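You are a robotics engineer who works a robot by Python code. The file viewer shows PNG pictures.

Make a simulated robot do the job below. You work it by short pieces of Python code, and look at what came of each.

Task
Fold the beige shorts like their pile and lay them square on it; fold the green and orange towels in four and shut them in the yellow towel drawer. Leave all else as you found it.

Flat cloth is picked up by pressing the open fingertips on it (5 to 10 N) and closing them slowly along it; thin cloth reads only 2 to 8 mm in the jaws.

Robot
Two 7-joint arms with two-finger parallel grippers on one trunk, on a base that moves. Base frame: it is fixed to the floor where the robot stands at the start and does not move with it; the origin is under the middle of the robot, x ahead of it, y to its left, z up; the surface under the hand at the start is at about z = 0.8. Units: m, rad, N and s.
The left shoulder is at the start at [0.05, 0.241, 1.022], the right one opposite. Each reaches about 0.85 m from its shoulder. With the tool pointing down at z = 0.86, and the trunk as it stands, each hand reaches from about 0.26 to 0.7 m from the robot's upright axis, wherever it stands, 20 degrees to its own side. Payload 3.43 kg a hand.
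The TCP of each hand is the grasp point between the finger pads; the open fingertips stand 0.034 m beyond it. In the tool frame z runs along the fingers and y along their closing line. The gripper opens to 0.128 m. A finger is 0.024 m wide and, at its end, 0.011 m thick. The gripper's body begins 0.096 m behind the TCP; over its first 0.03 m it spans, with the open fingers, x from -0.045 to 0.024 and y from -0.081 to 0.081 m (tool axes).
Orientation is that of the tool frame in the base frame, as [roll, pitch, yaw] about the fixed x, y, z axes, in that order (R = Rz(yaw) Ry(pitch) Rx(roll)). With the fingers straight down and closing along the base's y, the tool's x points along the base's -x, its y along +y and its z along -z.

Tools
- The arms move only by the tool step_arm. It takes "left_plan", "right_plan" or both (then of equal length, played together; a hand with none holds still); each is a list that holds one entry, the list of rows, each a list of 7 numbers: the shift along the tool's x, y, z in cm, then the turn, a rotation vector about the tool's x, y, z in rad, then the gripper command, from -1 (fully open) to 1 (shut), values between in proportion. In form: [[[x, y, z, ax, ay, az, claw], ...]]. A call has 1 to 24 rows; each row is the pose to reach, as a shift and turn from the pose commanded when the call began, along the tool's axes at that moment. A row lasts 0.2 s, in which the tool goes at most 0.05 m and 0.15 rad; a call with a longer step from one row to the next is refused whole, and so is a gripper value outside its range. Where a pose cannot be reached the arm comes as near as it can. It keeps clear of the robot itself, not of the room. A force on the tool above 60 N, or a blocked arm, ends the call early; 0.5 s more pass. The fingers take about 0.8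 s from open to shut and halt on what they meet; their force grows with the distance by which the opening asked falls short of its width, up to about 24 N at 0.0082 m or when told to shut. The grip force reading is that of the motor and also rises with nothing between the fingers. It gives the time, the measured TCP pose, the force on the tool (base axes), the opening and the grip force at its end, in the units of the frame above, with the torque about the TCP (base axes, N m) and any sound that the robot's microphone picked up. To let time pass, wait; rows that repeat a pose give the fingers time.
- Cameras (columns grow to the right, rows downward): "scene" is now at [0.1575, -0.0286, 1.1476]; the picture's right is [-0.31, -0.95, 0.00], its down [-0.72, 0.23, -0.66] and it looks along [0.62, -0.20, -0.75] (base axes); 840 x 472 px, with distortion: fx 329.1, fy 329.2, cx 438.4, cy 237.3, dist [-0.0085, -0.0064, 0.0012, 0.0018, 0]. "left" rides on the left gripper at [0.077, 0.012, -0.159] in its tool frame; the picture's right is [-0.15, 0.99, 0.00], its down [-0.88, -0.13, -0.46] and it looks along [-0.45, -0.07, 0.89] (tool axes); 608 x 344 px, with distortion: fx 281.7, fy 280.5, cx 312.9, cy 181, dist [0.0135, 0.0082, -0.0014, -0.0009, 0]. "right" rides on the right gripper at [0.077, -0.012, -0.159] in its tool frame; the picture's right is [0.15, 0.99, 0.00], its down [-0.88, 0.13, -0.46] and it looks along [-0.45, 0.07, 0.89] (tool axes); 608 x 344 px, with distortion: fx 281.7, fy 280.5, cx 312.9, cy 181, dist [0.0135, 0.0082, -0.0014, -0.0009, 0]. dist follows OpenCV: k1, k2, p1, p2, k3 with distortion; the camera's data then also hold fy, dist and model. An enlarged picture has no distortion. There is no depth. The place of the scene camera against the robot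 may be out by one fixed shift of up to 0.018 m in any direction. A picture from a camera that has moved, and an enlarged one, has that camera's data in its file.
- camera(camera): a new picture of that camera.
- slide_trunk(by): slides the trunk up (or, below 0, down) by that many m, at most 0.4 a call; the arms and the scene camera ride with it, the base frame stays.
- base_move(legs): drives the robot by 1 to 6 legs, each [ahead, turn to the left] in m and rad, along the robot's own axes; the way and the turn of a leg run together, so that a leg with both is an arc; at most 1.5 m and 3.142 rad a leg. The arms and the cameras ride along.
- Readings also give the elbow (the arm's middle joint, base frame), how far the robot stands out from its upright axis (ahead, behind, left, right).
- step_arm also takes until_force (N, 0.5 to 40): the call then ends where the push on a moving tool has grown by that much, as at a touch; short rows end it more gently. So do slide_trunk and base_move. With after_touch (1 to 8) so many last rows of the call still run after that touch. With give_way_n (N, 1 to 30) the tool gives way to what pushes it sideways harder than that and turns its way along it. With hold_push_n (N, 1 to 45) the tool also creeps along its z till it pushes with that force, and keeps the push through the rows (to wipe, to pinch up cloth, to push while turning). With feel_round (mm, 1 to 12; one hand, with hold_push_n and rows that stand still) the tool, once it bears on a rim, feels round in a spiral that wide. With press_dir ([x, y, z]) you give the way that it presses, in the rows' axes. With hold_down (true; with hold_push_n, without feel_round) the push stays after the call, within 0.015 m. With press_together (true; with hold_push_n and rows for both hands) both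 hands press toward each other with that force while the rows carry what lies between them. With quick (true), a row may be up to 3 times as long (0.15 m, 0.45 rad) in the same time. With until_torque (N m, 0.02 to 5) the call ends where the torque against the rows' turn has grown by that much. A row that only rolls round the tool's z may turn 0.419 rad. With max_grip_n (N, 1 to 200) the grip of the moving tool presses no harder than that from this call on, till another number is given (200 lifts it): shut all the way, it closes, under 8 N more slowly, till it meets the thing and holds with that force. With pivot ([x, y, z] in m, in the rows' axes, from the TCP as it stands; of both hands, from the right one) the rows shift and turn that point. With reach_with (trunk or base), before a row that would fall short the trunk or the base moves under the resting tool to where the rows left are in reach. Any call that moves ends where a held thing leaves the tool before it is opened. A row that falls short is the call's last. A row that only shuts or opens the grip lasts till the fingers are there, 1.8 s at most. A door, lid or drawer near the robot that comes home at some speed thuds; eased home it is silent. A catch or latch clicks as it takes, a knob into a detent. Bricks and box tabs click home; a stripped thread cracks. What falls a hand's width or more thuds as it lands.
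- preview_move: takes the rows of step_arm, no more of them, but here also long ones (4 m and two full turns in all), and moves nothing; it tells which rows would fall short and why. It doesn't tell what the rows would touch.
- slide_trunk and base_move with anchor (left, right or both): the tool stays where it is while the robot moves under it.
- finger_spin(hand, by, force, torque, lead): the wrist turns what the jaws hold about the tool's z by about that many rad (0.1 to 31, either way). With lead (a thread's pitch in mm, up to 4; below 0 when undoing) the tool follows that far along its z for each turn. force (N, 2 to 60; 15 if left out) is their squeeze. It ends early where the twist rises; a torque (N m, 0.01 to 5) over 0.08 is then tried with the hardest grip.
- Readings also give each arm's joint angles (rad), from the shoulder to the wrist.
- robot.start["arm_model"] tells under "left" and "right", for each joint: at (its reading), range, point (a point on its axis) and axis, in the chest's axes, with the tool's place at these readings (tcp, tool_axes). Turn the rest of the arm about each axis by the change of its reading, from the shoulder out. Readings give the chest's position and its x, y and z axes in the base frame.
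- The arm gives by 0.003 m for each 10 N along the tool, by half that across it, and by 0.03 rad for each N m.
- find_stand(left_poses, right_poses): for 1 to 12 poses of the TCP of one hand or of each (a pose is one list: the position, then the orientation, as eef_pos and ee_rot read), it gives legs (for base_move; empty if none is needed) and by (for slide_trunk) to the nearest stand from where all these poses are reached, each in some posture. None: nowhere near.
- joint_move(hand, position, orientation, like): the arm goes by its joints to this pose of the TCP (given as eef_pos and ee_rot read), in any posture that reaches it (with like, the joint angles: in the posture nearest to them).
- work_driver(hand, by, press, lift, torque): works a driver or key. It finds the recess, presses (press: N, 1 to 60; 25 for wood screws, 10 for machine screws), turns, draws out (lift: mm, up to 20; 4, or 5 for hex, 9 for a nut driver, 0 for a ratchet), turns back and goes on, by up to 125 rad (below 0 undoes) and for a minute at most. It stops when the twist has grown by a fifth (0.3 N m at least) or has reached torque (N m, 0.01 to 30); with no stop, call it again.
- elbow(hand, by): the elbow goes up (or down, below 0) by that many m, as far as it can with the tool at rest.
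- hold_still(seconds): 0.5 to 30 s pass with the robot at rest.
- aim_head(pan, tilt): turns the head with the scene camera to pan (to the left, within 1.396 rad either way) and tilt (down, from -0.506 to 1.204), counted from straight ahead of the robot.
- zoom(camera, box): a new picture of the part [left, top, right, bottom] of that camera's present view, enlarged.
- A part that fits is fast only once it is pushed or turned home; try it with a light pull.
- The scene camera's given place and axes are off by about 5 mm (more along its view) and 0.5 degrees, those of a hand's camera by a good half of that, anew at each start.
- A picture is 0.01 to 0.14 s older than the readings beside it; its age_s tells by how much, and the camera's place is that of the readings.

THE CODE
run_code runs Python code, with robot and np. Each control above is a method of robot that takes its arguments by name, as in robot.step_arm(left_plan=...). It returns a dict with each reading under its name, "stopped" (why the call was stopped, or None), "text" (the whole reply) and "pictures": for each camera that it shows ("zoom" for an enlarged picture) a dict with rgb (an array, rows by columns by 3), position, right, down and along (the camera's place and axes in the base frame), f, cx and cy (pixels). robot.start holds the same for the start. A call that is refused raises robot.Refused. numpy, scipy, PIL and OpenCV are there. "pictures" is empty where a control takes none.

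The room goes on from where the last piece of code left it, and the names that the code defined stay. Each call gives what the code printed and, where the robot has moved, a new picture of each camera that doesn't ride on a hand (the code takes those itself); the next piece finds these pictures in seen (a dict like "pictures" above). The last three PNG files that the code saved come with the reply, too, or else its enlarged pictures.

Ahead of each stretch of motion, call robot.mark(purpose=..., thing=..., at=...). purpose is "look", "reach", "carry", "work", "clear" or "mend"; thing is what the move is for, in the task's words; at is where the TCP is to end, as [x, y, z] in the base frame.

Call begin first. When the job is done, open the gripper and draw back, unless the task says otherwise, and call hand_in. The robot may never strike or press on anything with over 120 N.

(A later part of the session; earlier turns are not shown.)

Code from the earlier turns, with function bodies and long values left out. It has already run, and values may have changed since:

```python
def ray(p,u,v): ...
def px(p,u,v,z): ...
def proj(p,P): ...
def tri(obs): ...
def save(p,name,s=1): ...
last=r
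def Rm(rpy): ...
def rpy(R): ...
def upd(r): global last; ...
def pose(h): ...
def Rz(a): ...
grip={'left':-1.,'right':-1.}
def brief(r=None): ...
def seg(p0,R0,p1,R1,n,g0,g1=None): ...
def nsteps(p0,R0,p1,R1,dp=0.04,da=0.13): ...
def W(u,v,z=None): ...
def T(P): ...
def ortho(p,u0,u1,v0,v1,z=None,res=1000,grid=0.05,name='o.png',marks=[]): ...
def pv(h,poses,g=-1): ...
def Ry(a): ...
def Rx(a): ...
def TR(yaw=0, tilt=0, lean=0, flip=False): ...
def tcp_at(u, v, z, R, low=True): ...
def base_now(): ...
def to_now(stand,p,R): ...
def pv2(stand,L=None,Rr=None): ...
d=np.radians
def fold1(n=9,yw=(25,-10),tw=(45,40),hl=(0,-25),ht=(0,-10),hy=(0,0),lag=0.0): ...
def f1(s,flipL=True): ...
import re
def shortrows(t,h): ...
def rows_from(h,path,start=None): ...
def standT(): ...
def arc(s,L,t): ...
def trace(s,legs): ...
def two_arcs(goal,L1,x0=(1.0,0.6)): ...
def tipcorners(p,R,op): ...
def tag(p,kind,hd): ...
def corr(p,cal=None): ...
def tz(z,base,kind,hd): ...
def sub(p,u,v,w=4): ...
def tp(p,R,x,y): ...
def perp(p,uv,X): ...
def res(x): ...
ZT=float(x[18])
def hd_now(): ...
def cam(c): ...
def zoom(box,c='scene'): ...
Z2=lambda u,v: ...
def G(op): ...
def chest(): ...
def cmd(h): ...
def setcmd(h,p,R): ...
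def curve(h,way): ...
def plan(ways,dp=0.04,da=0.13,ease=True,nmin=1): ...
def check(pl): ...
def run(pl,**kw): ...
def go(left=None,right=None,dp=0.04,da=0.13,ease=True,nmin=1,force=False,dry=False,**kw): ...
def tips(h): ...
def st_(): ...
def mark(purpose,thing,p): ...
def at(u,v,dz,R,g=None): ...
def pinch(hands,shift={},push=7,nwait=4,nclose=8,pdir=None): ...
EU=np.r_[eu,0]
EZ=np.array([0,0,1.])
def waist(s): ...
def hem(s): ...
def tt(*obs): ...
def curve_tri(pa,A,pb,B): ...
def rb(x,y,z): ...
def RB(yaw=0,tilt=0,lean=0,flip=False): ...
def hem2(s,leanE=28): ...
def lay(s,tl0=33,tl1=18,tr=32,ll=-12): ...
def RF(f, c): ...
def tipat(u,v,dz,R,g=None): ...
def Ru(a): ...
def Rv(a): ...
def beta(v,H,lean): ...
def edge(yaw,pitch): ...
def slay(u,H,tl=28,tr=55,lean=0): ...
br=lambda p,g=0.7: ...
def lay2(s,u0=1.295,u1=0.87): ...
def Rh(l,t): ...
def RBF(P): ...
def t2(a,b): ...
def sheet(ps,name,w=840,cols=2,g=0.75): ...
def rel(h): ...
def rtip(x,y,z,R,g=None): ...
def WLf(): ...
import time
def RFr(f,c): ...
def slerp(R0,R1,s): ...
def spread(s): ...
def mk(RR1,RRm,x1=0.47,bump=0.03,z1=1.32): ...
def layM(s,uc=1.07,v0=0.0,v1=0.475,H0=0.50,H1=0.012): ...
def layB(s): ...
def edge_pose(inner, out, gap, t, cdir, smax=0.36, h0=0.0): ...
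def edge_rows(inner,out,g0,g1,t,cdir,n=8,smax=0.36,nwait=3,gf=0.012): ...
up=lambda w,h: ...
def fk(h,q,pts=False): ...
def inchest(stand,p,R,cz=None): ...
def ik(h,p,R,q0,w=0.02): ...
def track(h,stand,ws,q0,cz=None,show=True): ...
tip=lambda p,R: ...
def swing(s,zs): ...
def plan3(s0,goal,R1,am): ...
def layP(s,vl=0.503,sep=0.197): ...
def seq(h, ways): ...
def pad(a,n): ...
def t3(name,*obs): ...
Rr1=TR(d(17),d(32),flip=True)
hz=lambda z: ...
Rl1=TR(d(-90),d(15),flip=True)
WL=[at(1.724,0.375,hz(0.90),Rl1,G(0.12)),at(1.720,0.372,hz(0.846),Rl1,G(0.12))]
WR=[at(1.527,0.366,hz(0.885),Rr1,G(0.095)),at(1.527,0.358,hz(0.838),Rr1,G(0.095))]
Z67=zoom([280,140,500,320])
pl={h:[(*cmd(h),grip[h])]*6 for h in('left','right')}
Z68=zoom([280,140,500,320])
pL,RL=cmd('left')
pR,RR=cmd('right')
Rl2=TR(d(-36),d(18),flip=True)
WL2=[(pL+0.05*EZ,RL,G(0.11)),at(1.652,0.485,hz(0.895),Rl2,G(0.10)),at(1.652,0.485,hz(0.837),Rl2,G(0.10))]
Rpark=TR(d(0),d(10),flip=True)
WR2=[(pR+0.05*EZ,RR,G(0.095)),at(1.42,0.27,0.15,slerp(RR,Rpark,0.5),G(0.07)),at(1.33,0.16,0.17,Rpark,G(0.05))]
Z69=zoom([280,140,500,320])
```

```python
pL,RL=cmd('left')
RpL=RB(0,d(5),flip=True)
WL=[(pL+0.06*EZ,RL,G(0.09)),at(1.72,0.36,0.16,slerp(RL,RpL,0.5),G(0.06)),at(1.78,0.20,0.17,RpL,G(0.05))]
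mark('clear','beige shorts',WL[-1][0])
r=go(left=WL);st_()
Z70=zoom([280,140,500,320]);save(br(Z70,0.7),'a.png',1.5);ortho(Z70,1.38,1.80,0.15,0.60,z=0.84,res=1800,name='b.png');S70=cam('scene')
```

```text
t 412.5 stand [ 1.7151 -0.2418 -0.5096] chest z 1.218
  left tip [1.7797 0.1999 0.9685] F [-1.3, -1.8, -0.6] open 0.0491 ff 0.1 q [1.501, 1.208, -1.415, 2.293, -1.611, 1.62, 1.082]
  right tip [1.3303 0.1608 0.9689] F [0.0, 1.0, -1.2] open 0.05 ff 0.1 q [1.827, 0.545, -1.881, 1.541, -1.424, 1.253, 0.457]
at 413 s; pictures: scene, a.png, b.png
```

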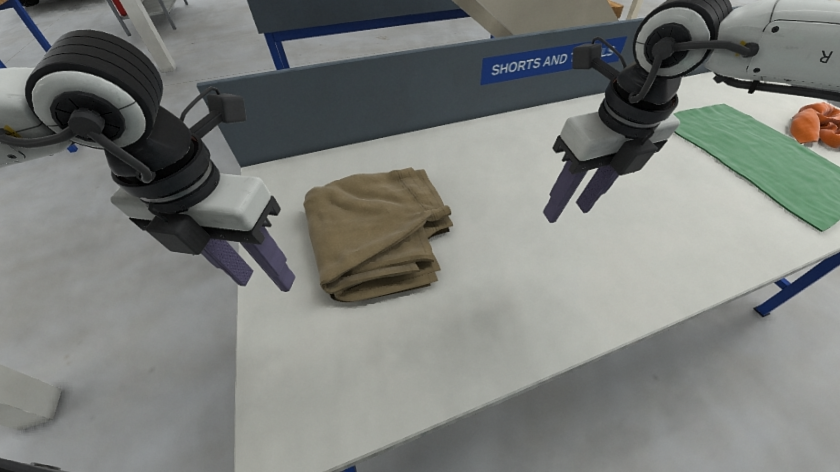

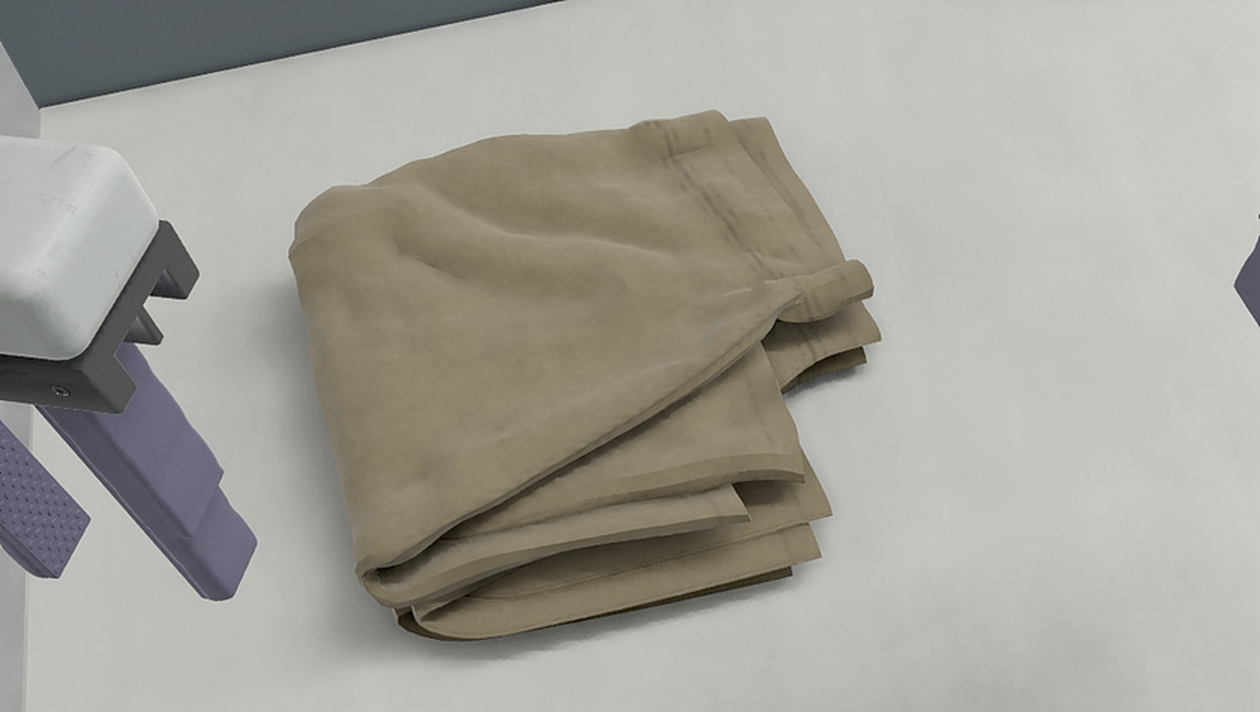

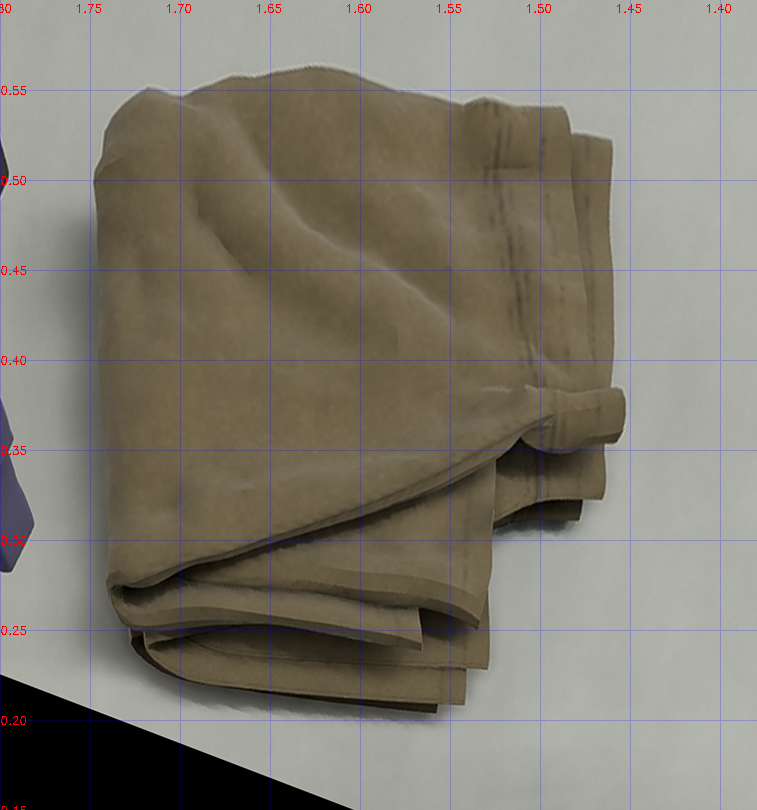

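```python
Rp=TR(d(-90),d(0),flip=True)
WL=[at(1.785,0.36,0.09,slerp(RpL,Rp,0.85),G(0.12)),at(1.775,0.392,hz(0.826),Rp,G(0.12))]
WL2=[at(1.757,0.392,hz(0.826),Rp,G(0.12)),at(1.735,0.378,hz(0.826),Rp,G(0.12))]
mark('reach','beige shorts',WL[-1][0])
r=go(left=WL)
mark('work','beige shorts',WL2[-1][0])
r=go(left=WL2,dp=0.008);st_()
Z71=zoom([280,140,500,320]);save(br(Z71,0.7),'a.png',1.5);ortho(Z71,1.38,1.80,0.15,0.60,z=0.84,res=1800,name='b.png')
```

```text
t 416.7 stand [ 1.7151 -0.2418 -0.5096] chest z 1.2181
  left tip [1.7346 0.3782 0.8254] F [0.2, -0.8, -0.3] open 0.1192 ff 0.1 q [1.309, 0.815, -1.552, 1.349, -1.714, 1.367, -0.51]
  right tip [1.3303 0.1608 0.969 ] F [0.5, 1.1, -1.9] open 0.05 ff 0.0 q [1.827, 0.545, -1.881, 1.541, -1.424, 1.253, 0.457]
at 417 s; pictures: scene, a.png, b.png
```

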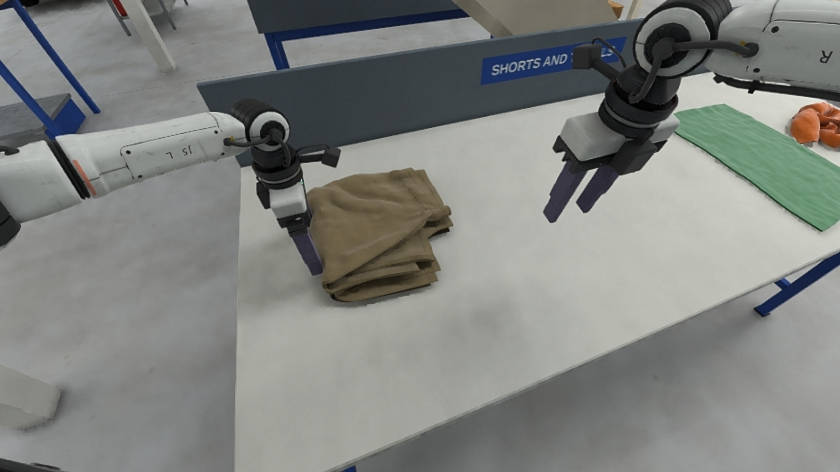

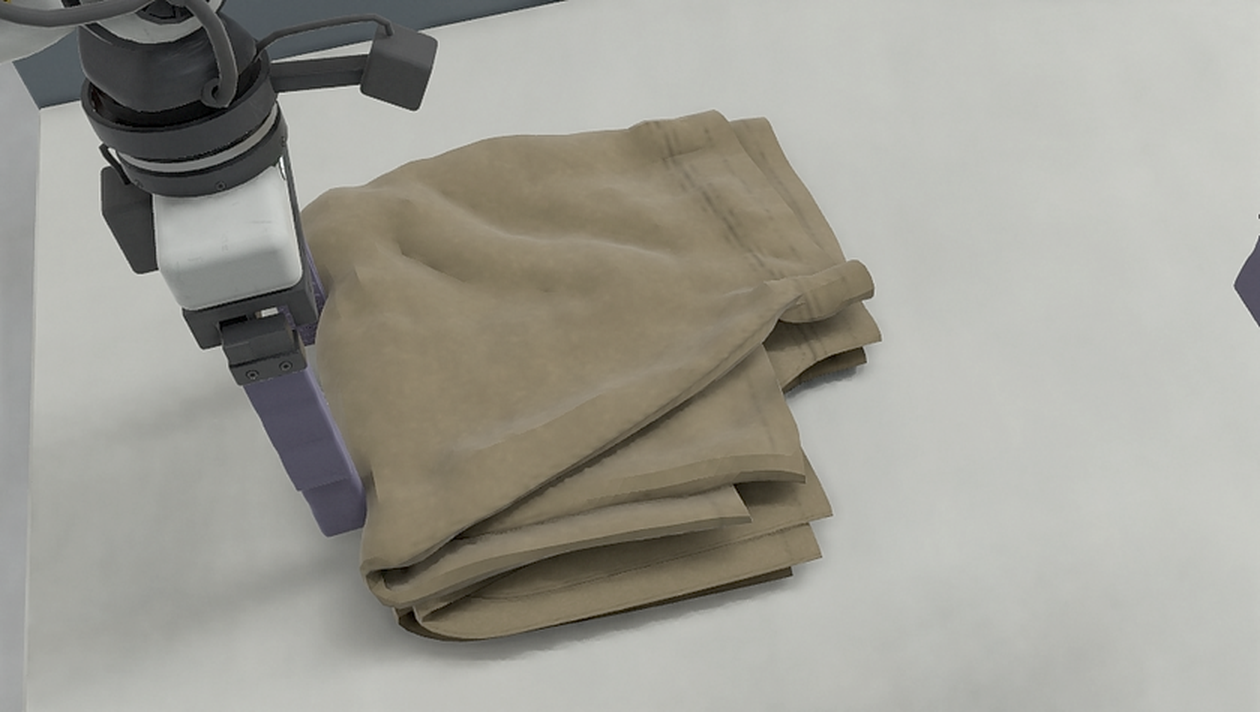

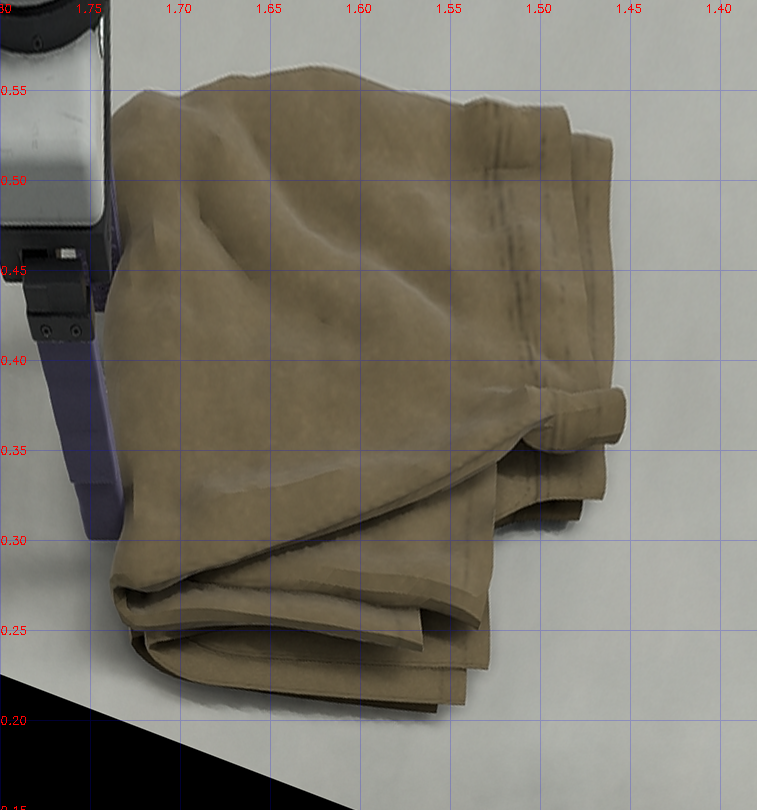

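```python
pL,RL=cmd('left')
RgL=RB(d(-90),0,flip=True)
WL=[(pL+0.03*EU+0.005*EZ,RL,G(0.11)),at(1.775,0.33,0.12,slerp(RL,RgL,0.4),G(0.07)),rtip(0.47,0.16,ZT+0.16,RgL,G(0.04))]
RgR=RB(d(90),0,flip=True);pR,RR=cmd('right')
WR=[(pR,slerp(RR,RgR,0.15),G(0.05)),(pR,slerp(RR,RgR,0.55),G(0.045)),rtip(0.47,-0.17,ZT+0.16,RgR,G(0.04))]
mark('clear','beige shorts',WL[-1][0])
r=go(left=WL,right=WR);st_()
Z72=zoom([280,140,500,320]);save(br(Z72,0.7),'a.png',1.5);L72=cam('left');save(br(L72),'b.png',2)
# towel lay previews
def layT(s,u0,u1,vn=0.045,vf=0.30,H0=0.26,H1=0.014):
    u=u0+(u1-u0)*s;H=H0+(H1-H0)*s
    return tipat(u,vf,H,TR(0,d(8)),1),tipat(u,vn,H,TR(0,0,flip=True),1)
for st in [(0.55,-0.26,0),(0.60,-0.26,d(-10))]:
  for u0,u1 in[(0.43,0.69),(0.70,0.44)]:
    P=[(at(0.68,0.296,0.0,TR(d(-90),0,flip=True)),at(0.415,0.296,0.0,TR(d(90),0,flip=True)))]+[layT(s,u0,u1) for s in (0,0.5,1)]
    print(st,u0,re.sub(r'; (with reach_with|another|no clear|the last).*','',pv2(st,[p[0][:2] for p in P],[p[1][:2] for p in P])))
```

```text
t 419.5 stand [ 1.7152 -0.2418 -0.5096] chest z 1.2179
  left tip [1.6245 0.247  0.9583] F [-1.0, -1.7, 0.0] open 0.0401 ff 0.0 q [1.524, 0.644, -1.478, 1.724, -1.6, 1.644, -0.489]
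  right tip [1.338  0.0864 0.9595] F [0.0, 0.4, 1.4] open 0.04 ff 0.0 q [1.819, 0.654, -1.861, 1.733, -1.4, 1.408, -0.534]
(0.55, -0.26, 0) 0.43 left hand would fall short: row 2 (row 2: the arm would meet the robot's body; short by 0.03 m and 0.14 rad
(0.55, -0.26, 0) 0.7 left hand would fall short: row 4 (row 4: the arm would meet the robot's body; short by 0.02 m and 0.0 rad
(0.6, -0.26, np.float64(-0.17453292519943295)) 0.43 every row is in reach
(0.6, -0.26, np.float64(-0.17453292519943295)) 0.7 every row is in reach
at 420 s; pictures: scene, a.png, b.png
```

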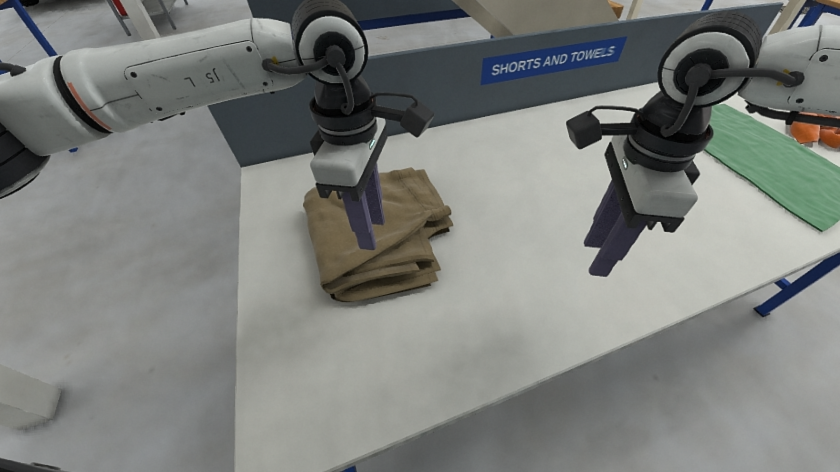

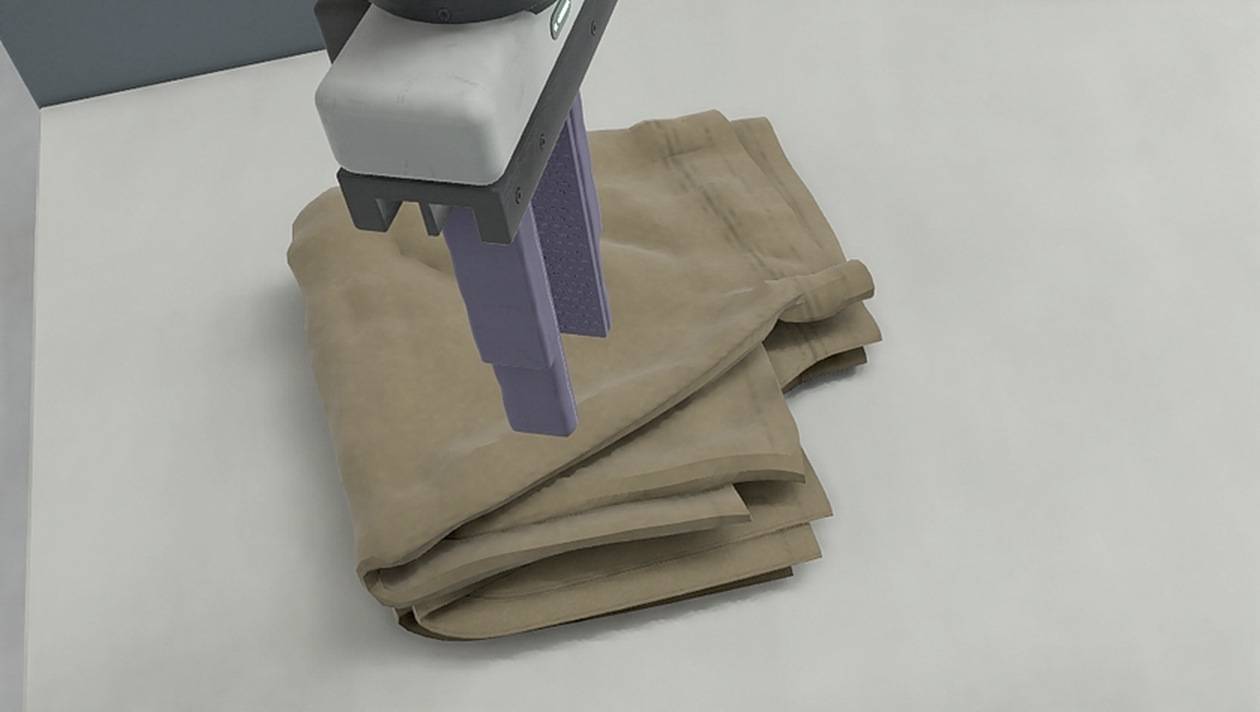

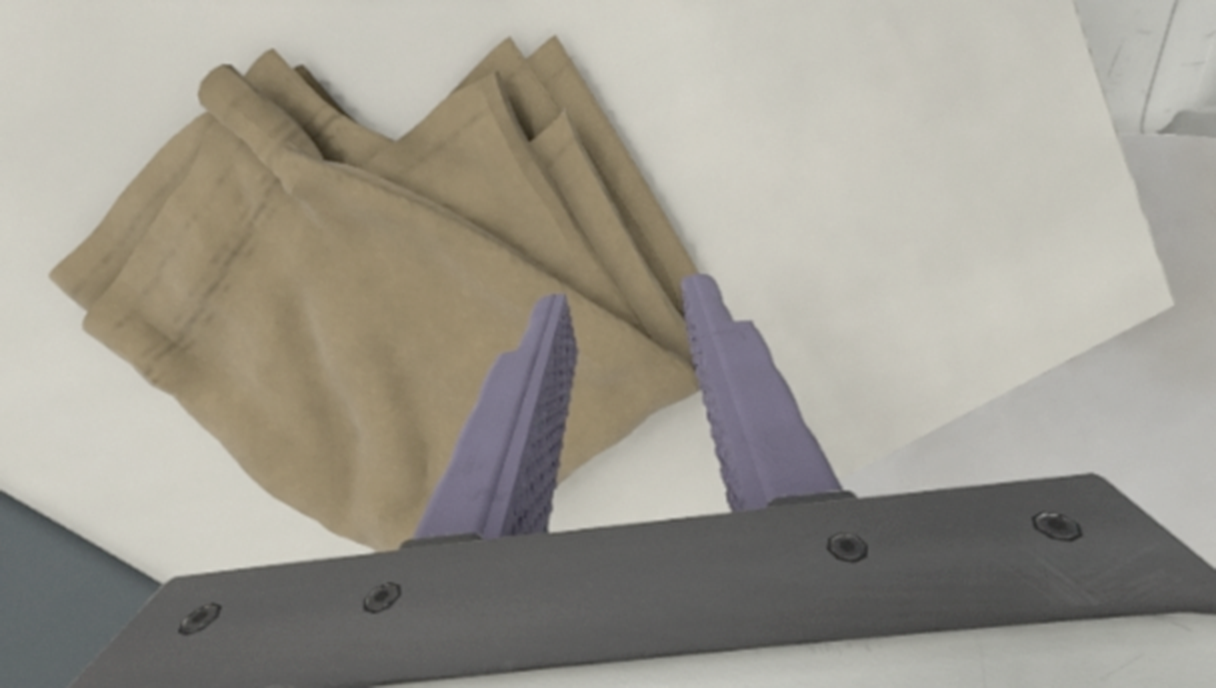

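```python
ortho(L72,1.40,1.78,0.18,0.58,z=0.832,res=2200,grid=0.02,name='a.png')
t3('hem top',(Z70,803,480,1.5),(L72,496,73,2));t3('hem bottom',(Z70,748,518,1.5),(L72,565,112,2));t3('pile hem1',(Z70,831,515,1.5),(L72,512,38,2));t3('pile hem2',(Z70,820,556,1.5),(L72,556,36,2))
t3('pile waist corner',(Z70,880,341,1.5),(L72,272,49,2));t3('pile waist centre',(Z70,766,118,1.5),(L72,51,273,2));t3('waist centre',(Z70,715,110,1.5),(L72,83,322,2));t3('waist corner',(Z70,872,292,1.5),(L72,228,66,2));t3('fold near',(Z72,366,572,1.5),(L72,700,378,2))
```

```text
hem top [1.5299 0.2522 0.0398] [0.0048 0.0048]
hem bottom [1.5631 0.236  0.046 ] [0.0043 0.0043]
pile hem1 [1.5217 0.2371 0.0268] [0.0045 0.0045]
pile hem2 [1.5339 0.2195 0.0229] [0.0046 0.0046]
pile waist corner [1.4552 0.3348 0.0272] [0.0054 0.0054]
pile waist centre [1.4562 0.5176 0.0436] [0.0048 0.0048]
waist centre [1.4815 0.5385 0.0401] [0.0056 0.0056]
waist corner [1.4573 0.3444 0.0561] [0.005 0.005]
fold near [1.7327 0.2697 0.0414] [0.005 0.005]
at 420 s; pictures: a.png
```

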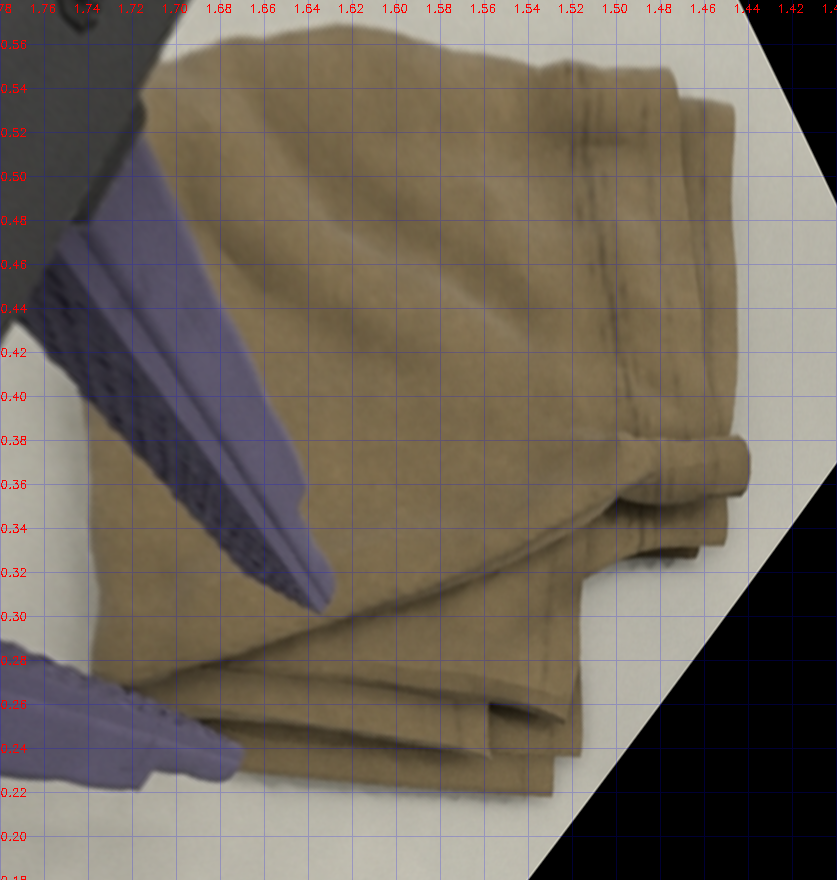

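```python
s0=standT();goal=np.array([0.60,-0.255,d(-10)])
legs=plan3(s0,goal,0.2,d(-90));print(legs)
s=s0
for l in legs: s=arc(s,*l);print(s)
mark('reach','green towel',W(0.68,0.296,ZT+0.05))
r=upd(robot.base_move(legs=legs));print(r['stopped']);st_()
S73=cam('scene');L73=cam('left');R73=cam('right');ortho(S73,0.02,0.80,-0.06,0.62,z=ZT+0.003,res=1200,name='a.png');sheet([L73,R73],'b.png')
```

```text
[[-0.21223129887473668, -1.0611564943736833], [1.1834556917826242, 0.0], [0.15072709945698087, 1.3962634015954636]]
[ 1.8898 -0.3442 -1.5708]
[ 0.7063 -0.3442 -1.5708]
[ 0.6    -0.255  -0.1745]
None
t 431.6 stand [ 0.6107 -0.2404 -0.1546] chest z 1.2179
  left tip [0.6975 0.248  0.9575] F [-1.3, -0.7, 0.4] open 0.0401 ff 0.0 q [1.522, 0.646, -1.477, 1.724, -1.6, 1.642, -0.49]
  right tip [0.3728 0.1989 0.9587] F [0.3, -0.6, -0.5] open 0.04 ff 0.1 q [1.815, 0.651, -1.861, 1.728, -1.398, 1.414, -0.534]
at 432 s; pictures: scene, a.png, b.png
```

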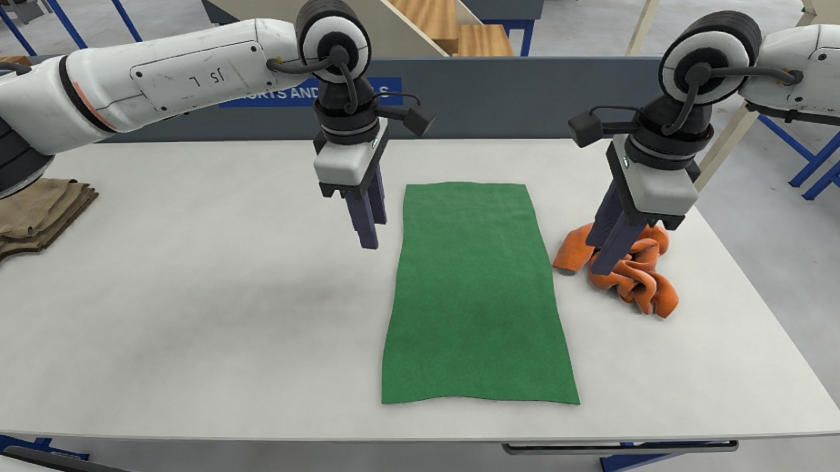

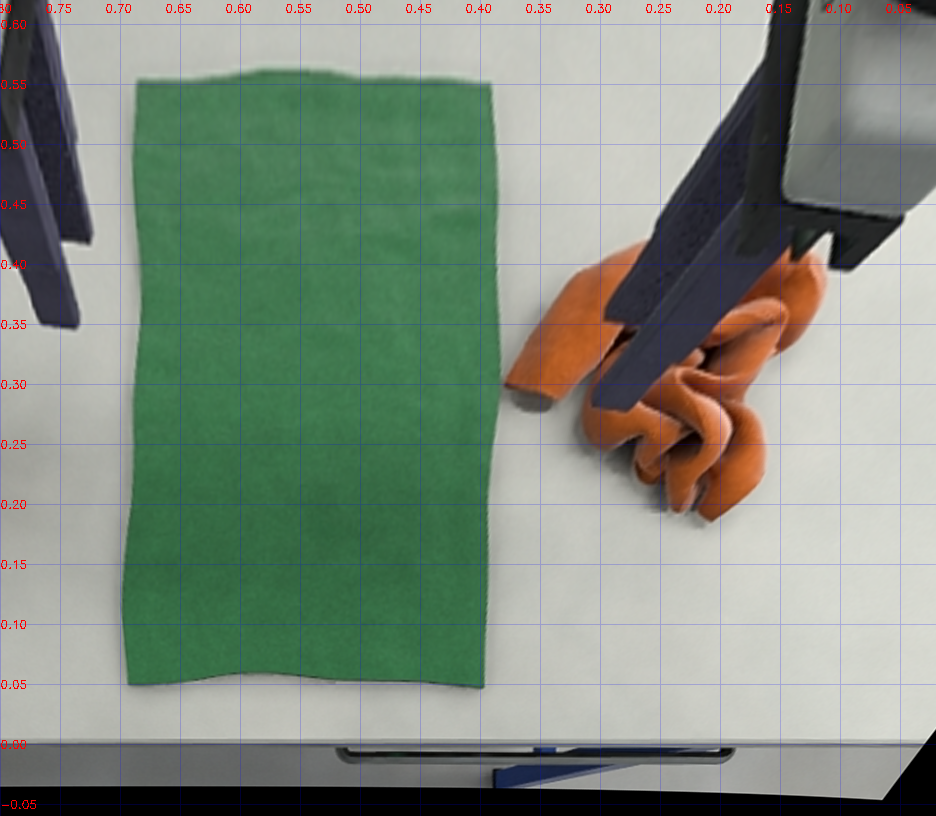

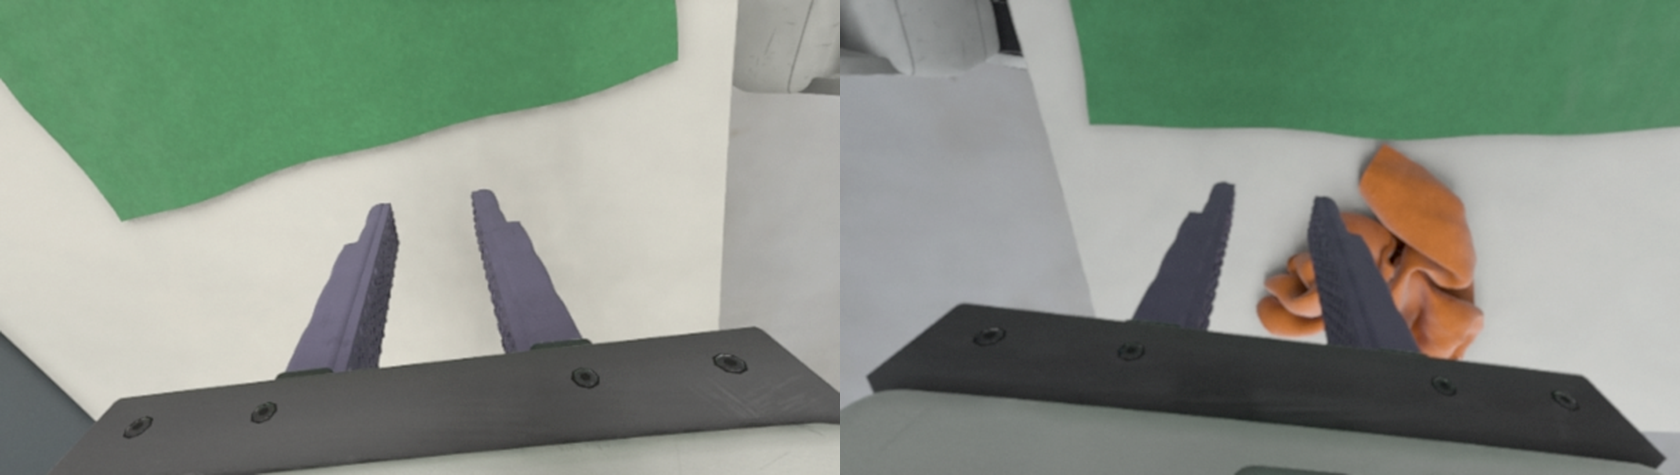

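```python
k=608/840
print(T(px(L73,678*k,60*k,ZT+0.003)),T(px(L73,122*k,221*k,ZT+0.003)),T(px(R73,(1090-840)*k,124*k,ZT+0.003)),T(px(R73,(1385-840)*k,139*k,ZT+0.003)))
for x in (330,400,450): print(T(px(L73,x*k,np.interp(x,[300,400,470],[164,141,120])*k,ZT+0.003)))
ZO73=zoom([540,200,700,340]);save(br(ZO73,0.8),'a.png',1.5);ZOR73=zoom([290,90,480,270],'right');save(br(ZOR73,0.8),'b.png',2)
```

```text
[0.6876 0.0407 0.8022] [0.6799 0.5531 0.8022] [0.3888 0.0427 0.8022] [0.3749 0.2971 0.8022]
[0.6788 0.3381 0.8022]
[0.6832 0.2735 0.8022]
[0.6835 0.2281 0.8022]
at 432 s; pictures: a.png, b.png
```

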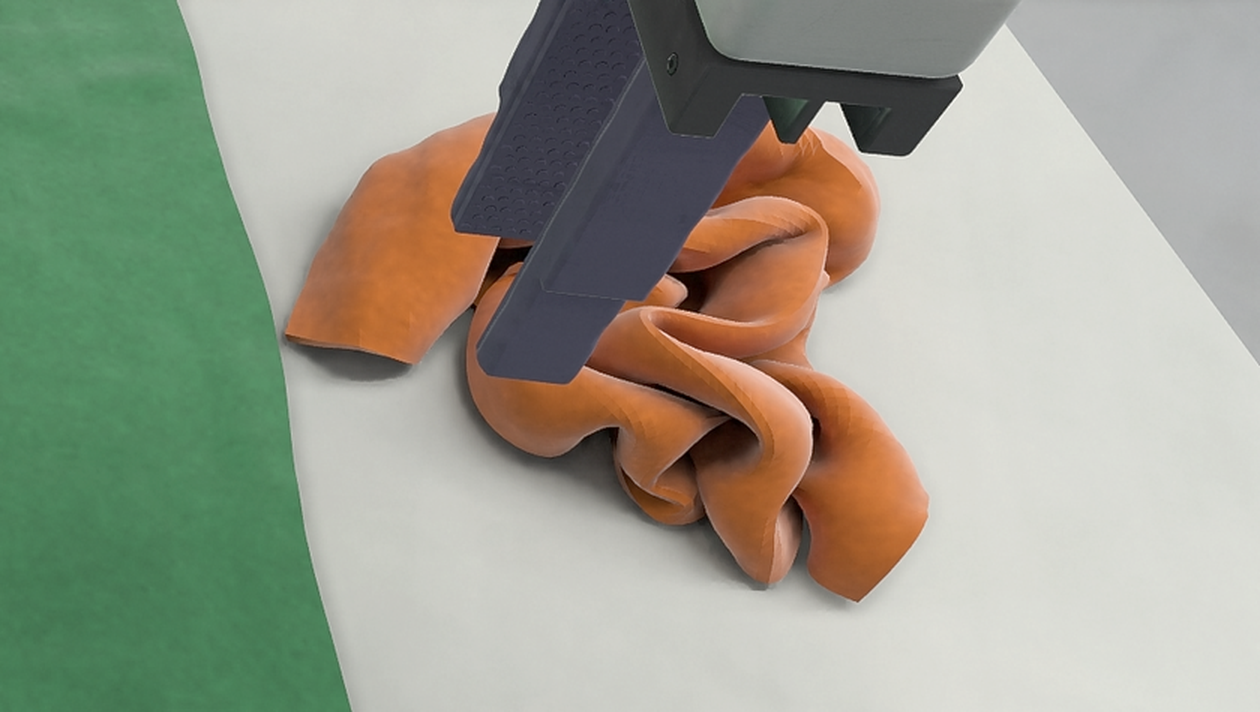

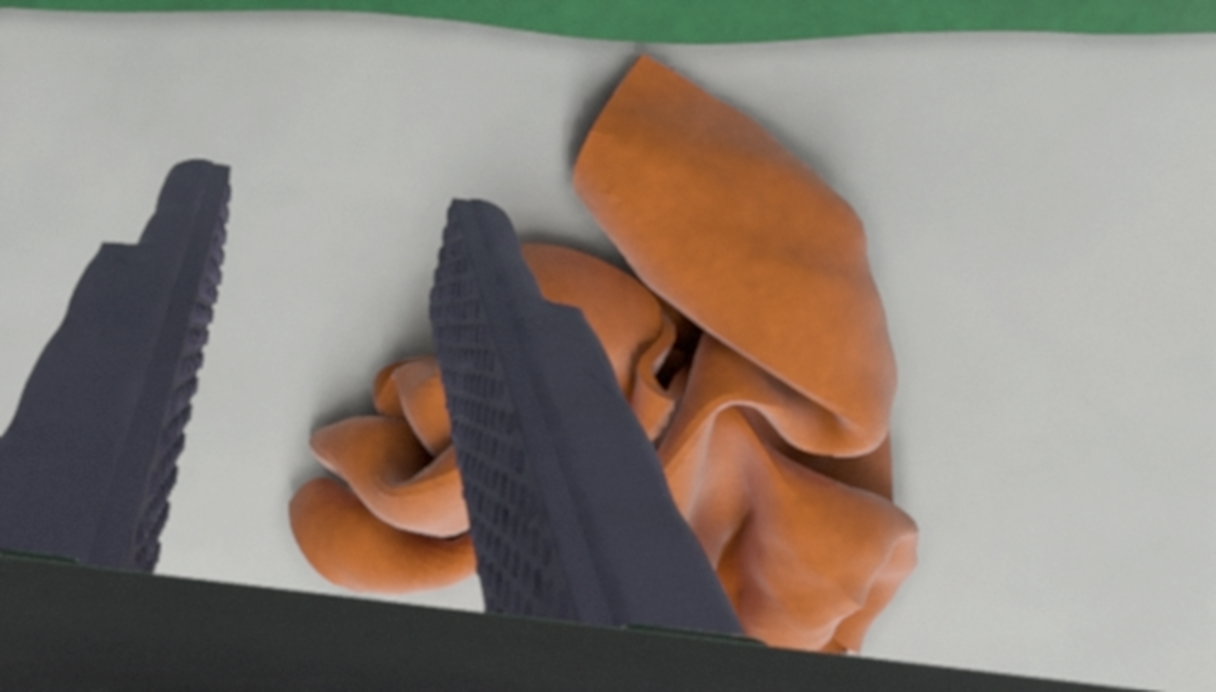

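```python
def pinch2(hands,push=7,nwait=3,n=5,gend=0.014,pdir=None):
    pl={}
    for h in hands:
        p,R=cmd(h);g0=grip[h];g1=G(gend)
        pl[h]=[(p,R,g0)]*nwait+[(p,R,g0+(g1-g0)*i/n) for i in range(1,n+1)]+[(p,R,1.0)]*2
    kw={'hold_push_n':push}
    if pdir is not None: kw['press_dir']=[float(a) for a in cmd(hands[0])[1].T@np.array(pdir,float)]
    return run(pl,**kw)
RgL=TR(d(-90),0,flip=True);RgR=TR(d(90),0,flip=True)
WL=[at(0.667,0.295,0.045,RgL,G(0.036)),at(0.665,0.297,0.004,RgL,G(0.036))]
WR=[at(0.394,0.29,0.05,RgR,G(0.036)),at(0.393,0.295,0.004,RgR,G(0.036))]
mark('reach','green towel',WL[-1][0])
r=go(left=WL,right=WR,dp=0.035);st_()
mark('work','green towel',WL[-1][0])
r=pinch2(['left','right']);st_()
sheet([zoom([200,70,440,206],'left'),zoom([200,70,440,206],'right')],'a.png')
```

```text
t 433.3 stand [ 0.6108 -0.2405 -0.1546] chest z 1.2182
  left tip [0.6677 0.2978 0.804 ] F [-0.8, 0.0, 7.0] open 0.0362 ff 0.0 q [1.285, 0.44, -1.588, 1.326, -1.798, 1.374, -0.497]
  right tip [0.3963 0.296  0.8041] F [-1.7, -0.3, 5.3] open 0.0358 ff 0.2 q [1.459, 0.298, -1.892, 1.072, -1.497, 1.218, -0.942]
t 440.7 stand [ 0.6107 -0.2404 -0.1546] chest z 1.218
  left tip [0.6675 0.2978 0.8042] F [-1.3, -0.9, 7.1] open 0.0061 ff 4.2 q [1.285, 0.44, -1.587, 1.325, -1.794, 1.374, -0.503]
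  right tip [0.3959 0.2962 0.8044] F [-1.0, 0.6, 5.9] open 0.0059 ff 4.9 q [1.457, 0.298, -1.888, 1.07, -1.496, 1.22, -0.953]
at 441 s; pictures: scene, a.png
```

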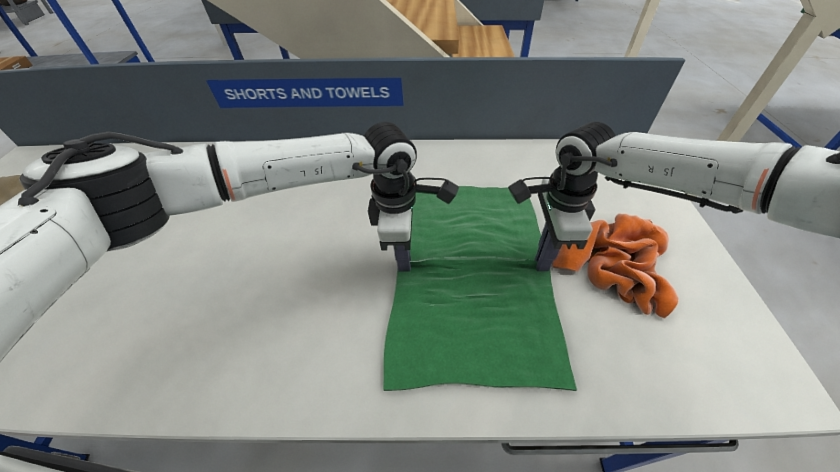

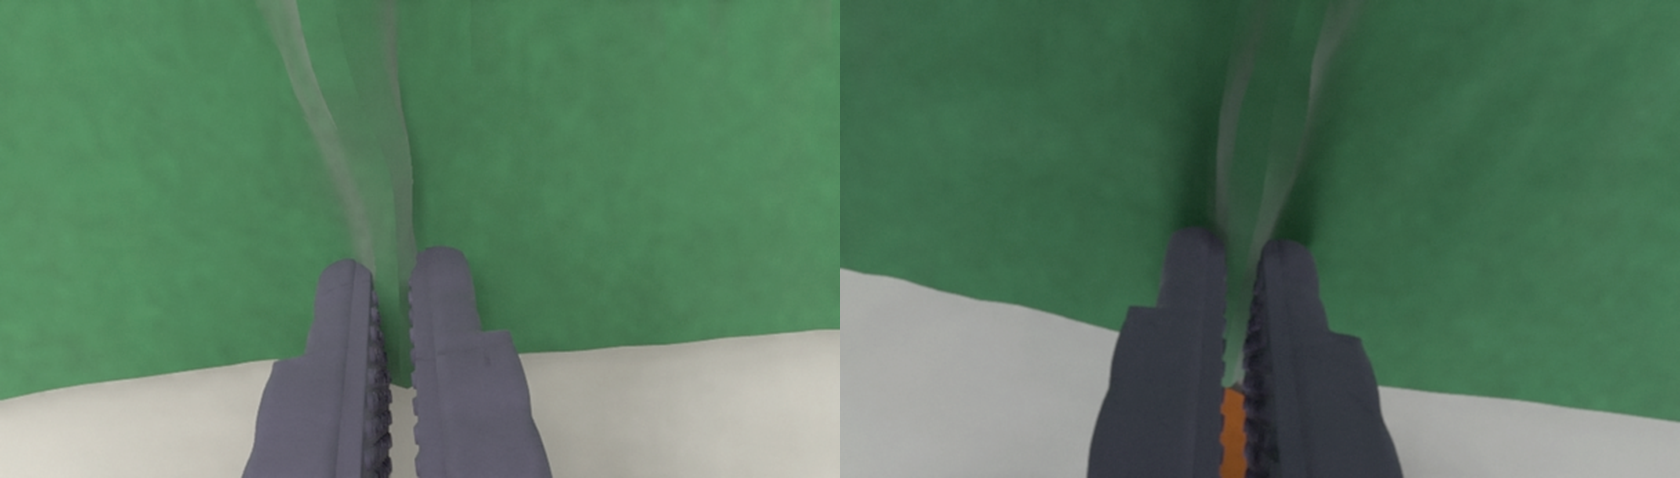

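```python
SEP=0.270
def pair(uc,vc,H,ang,tl=0,tr=0,ll=0,lr=0,sep=None):
    # ang 0: left hand at +u; ang -90: left hand far. tl/tr: tilt outward, ll/lr: roll about the fold line
    sep=SEP if sep is None else sep
    e=np.array([np.cos(ang),-np.sin(ang)]);n=np.array([np.sin(ang),np.cos(ang)])
    def R(sg,t,l): return RF((*(sg*e*np.sin(t)+n*np.sin(l)),-np.cos(t)*np.cos(l)),(*(-sg*e),0))
    a=np.array([uc,vc])+e*sep/2;b=np.array([uc,vc])-e*sep/2
    return tipat(a[0],a[1],H,R(1,tl,ll),1),tipat(b[0],b[1],H,R(-1,tr,lr),1)
Pg=[pair(0.532,0.297,0.08,0),pair(0.535,0.29,0.20,0),pair(0.56,0.26,0.275,d(-15)),pair(0.64,0.21,0.28,d(-55),d(5)),pair(0.725,0.18,0.27,d(-90),d(8),0,0,d(-12))]
Pl=[pair(0.725,0.18,0.235,d(-90),d(8),0,0,d(-10)),pair(0.66,0.18,0.175,d(-90),d(8),0,0,d(-5)),pair(0.57,0.18,0.095,d(-90),d(10)),pair(0.485,0.18,0.016,d(-90),d(12))]
go(left=[p[0] for p in Pg+Pl],right=[p[1] for p in Pg+Pl],dry=True)
track('right',standT(),[p[1] for p in Pg+Pl],last['right_joint angles']);track('left',standT(),[p[0] for p in Pg+Pl],last['left_joint angles'])
```

```text
34 rows: every row is in reach
  r [ 1.59  0.34 -1.85  1.17 -1.45  1.33 -0.91] 0.0 elbow [ 0.35 -0.33  0.  ] wrist [ 0.56 -0.13 -0.07]
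  r [ 1.78  0.37 -1.77  1.23 -1.34  1.53 -0.89] 0.0 elbow [ 0.34 -0.34  0.06] wrist [ 0.56 -0.13  0.05]
  r [ 1.96  0.44 -1.73  1.49 -1.22  1.61 -0.43] 0.0 elbow [ 0.32 -0.36  0.11] wrist [ 0.49 -0.11  0.13]
  r [ 2.17  0.22 -1.75  1.83 -1.01  1.4   0.73] 0.0 elbow [ 0.3  -0.29  0.17] wrist [0.34 0.   0.13]
  r [ 2.27 -0.11 -1.75  1.74 -0.88  1.05  1.51] 0.0 elbow [ 0.29 -0.19  0.19] wrist [0.27 0.1  0.12]
  r [ 2.24 -0.16 -1.8   1.74 -0.92  1.01  1.53] 0.0 elbow [ 0.29 -0.17  0.18] wrist [0.27 0.11 0.08]
  r [ 2.21 -0.11 -1.96  1.91 -1.01  0.92  1.56] 0.0 elbow [ 0.3  -0.19  0.18] wrist [0.28 0.07 0.03]
  r [ 2.16 -0.06 -2.22  2.07 -1.23  0.75  1.63] 0.0 elbow [ 0.31 -0.21  0.16] wrist [ 0.29  0.   -0.05]
  r [ 2.01  0.05 -2.5   2.14 -1.63  0.59  1.75] 0.0 elbow [ 0.34 -0.24  0.12] wrist [ 0.3  -0.08 -0.13]
  l [ 1.4   0.49 -1.53  1.42 -1.71  1.51 -0.48] 0.0 elbow [ 0.33  0.37 -0.05] wrist [ 0.52  0.14 -0.07]
  l [ 1.59  0.51 -1.44  1.47 -1.57  1.72 -0.45] 0.0 elbow [0.33 0.37 0.01] wrist [0.52 0.14 0.05]
  l [ 1.71  0.52 -1.37  1.41 -1.49  1.85 -0.76] 0.0 elbow [0.33 0.38 0.04] wrist [0.52 0.16 0.13]
  l [ 1.73  0.54 -1.4   1.4  -1.57  1.85 -1.52] 0.0 elbow [0.32 0.38 0.05] wrist [0.52 0.18 0.13]
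  l [ 1.7   0.65 -1.39  1.56 -1.59  1.77 -2.08] 0.0 elbow [0.31 0.41 0.04] wrist [0.49 0.19 0.12]
  l [ 1.64  0.67 -1.41  1.6  -1.63  1.71 -2.07] 0.0 elbow [0.3  0.42 0.02] wrist [0.49 0.19 0.08]
  l [ 1.55  0.5  -1.47  1.53 -1.72  1.61 -1.97] 0.0 elbow [ 0.33  0.37 -0.  ] wrist [0.5  0.13 0.02]
  l [ 1.44  0.24 -1.56  1.33 -1.86  1.47 -1.88] 0.0 elbow [ 0.35  0.29 -0.04] wrist [ 0.51  0.04 -0.06]
  l [ 1.31 -0.08 -1.63  0.94 -1.96  1.31 -1.9 ] 0.0 elbow [ 0.35  0.2  -0.08] wrist [ 0.51 -0.05 -0.14]
at 441 s; pictures: scene
```

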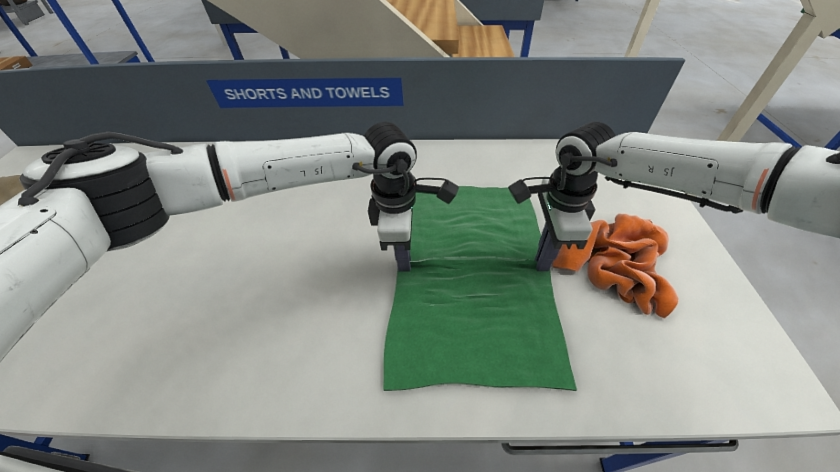

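```python
mark('work','green towel',Pg[-1][0][0])
r=go(left=[p[0] for p in Pg],right=[p[1] for p in Pg],dp=0.035);st_();time.sleep(2)
S74=cam('scene');L74=cam('left');R74=cam('right');sheet([L74,R74],'a.png')
```

```text
t 446.0 stand [ 0.6108 -0.2405 -0.1546] chest z 1.218
  left tip [0.7242 0.3048 1.0641] F [0.1, -1.3, 0.2] open 0.0059 ff 4.5 q [1.761, 0.646, -1.482, 1.553, -1.541, 1.71, -2.08]
  right tip [0.7262 0.046  1.0656] F [0.8, -0.2, 0.0] open 0.0058 ff 4.4 q [2.182, -0.096, -1.686, 1.74, -0.986, 1.119, 1.583]
at 448 s; pictures: scene, a.png
```

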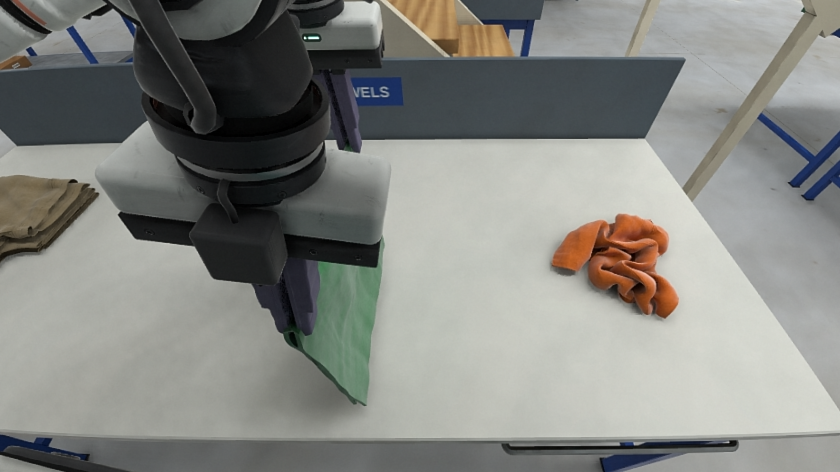

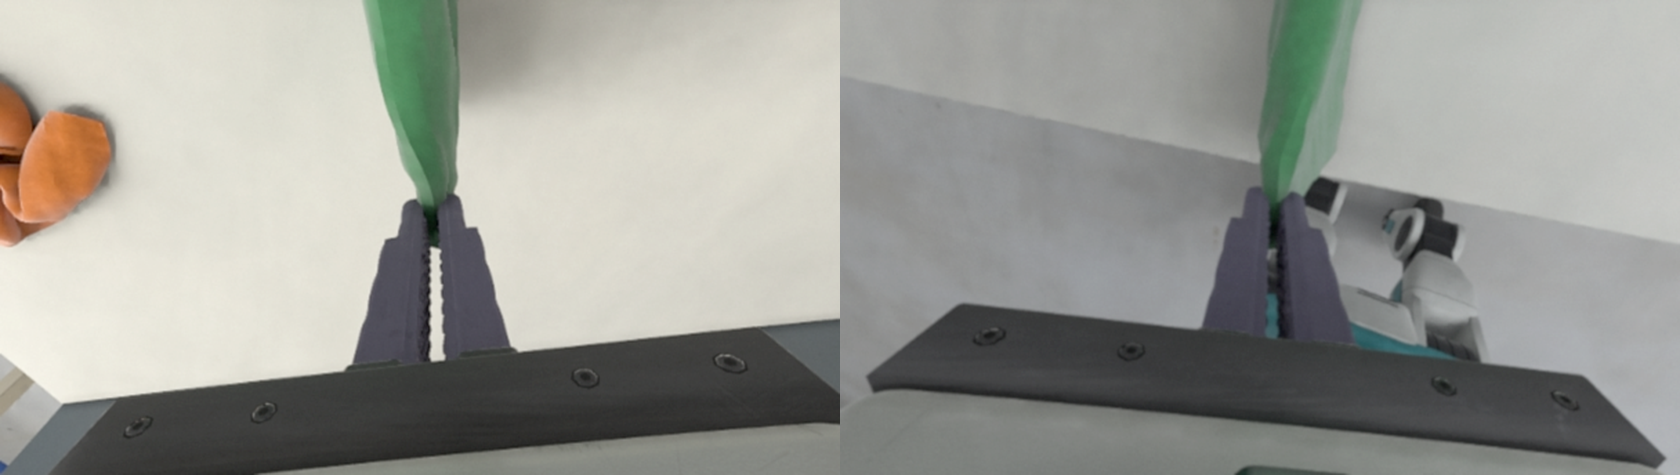

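```python
Pl=[pair(0.722,0.18,0.238,d(-90),d(8),0,0,d(-10)),pair(0.655,0.18,0.175,d(-90),d(8),0,0,d(-5)),pair(0.567,0.18,0.095,d(-90),d(10)),pair(0.478,0.18,0.015,d(-90),d(12))]
mark('work','green towel',Pl[-1][0][0])
r=go(left=[p[0] for p in Pl],right=[p[1] for p in Pl],dp=0.028);st_()
S75=cam('scene');ortho(S75,0.35,0.85,-0.03,0.45,z=ZT+0.006,res=1600,name='a.png');sheet([cam('left'),cam('right')],'b.png')
```

```text
t 451.1 stand [ 0.6107 -0.2404 -0.1546] chest z 1.217
  left tip [0.4789 0.3025 0.8086] F [-2.1, -2.0, 1.1] open 0.0059 ff 4.3 q [1.337, -0.124, -1.698, 0.878, -1.887, 1.276, -1.911]
  right tip [0.4787 0.0446 0.8108] F [0.2, -0.7, 1.2] open 0.0058 ff 4.1 q [1.826, 0.274, -2.34, 2.161, -1.768, 0.853, 1.717]
at 451 s; pictures: scene, a.png, b.png
```

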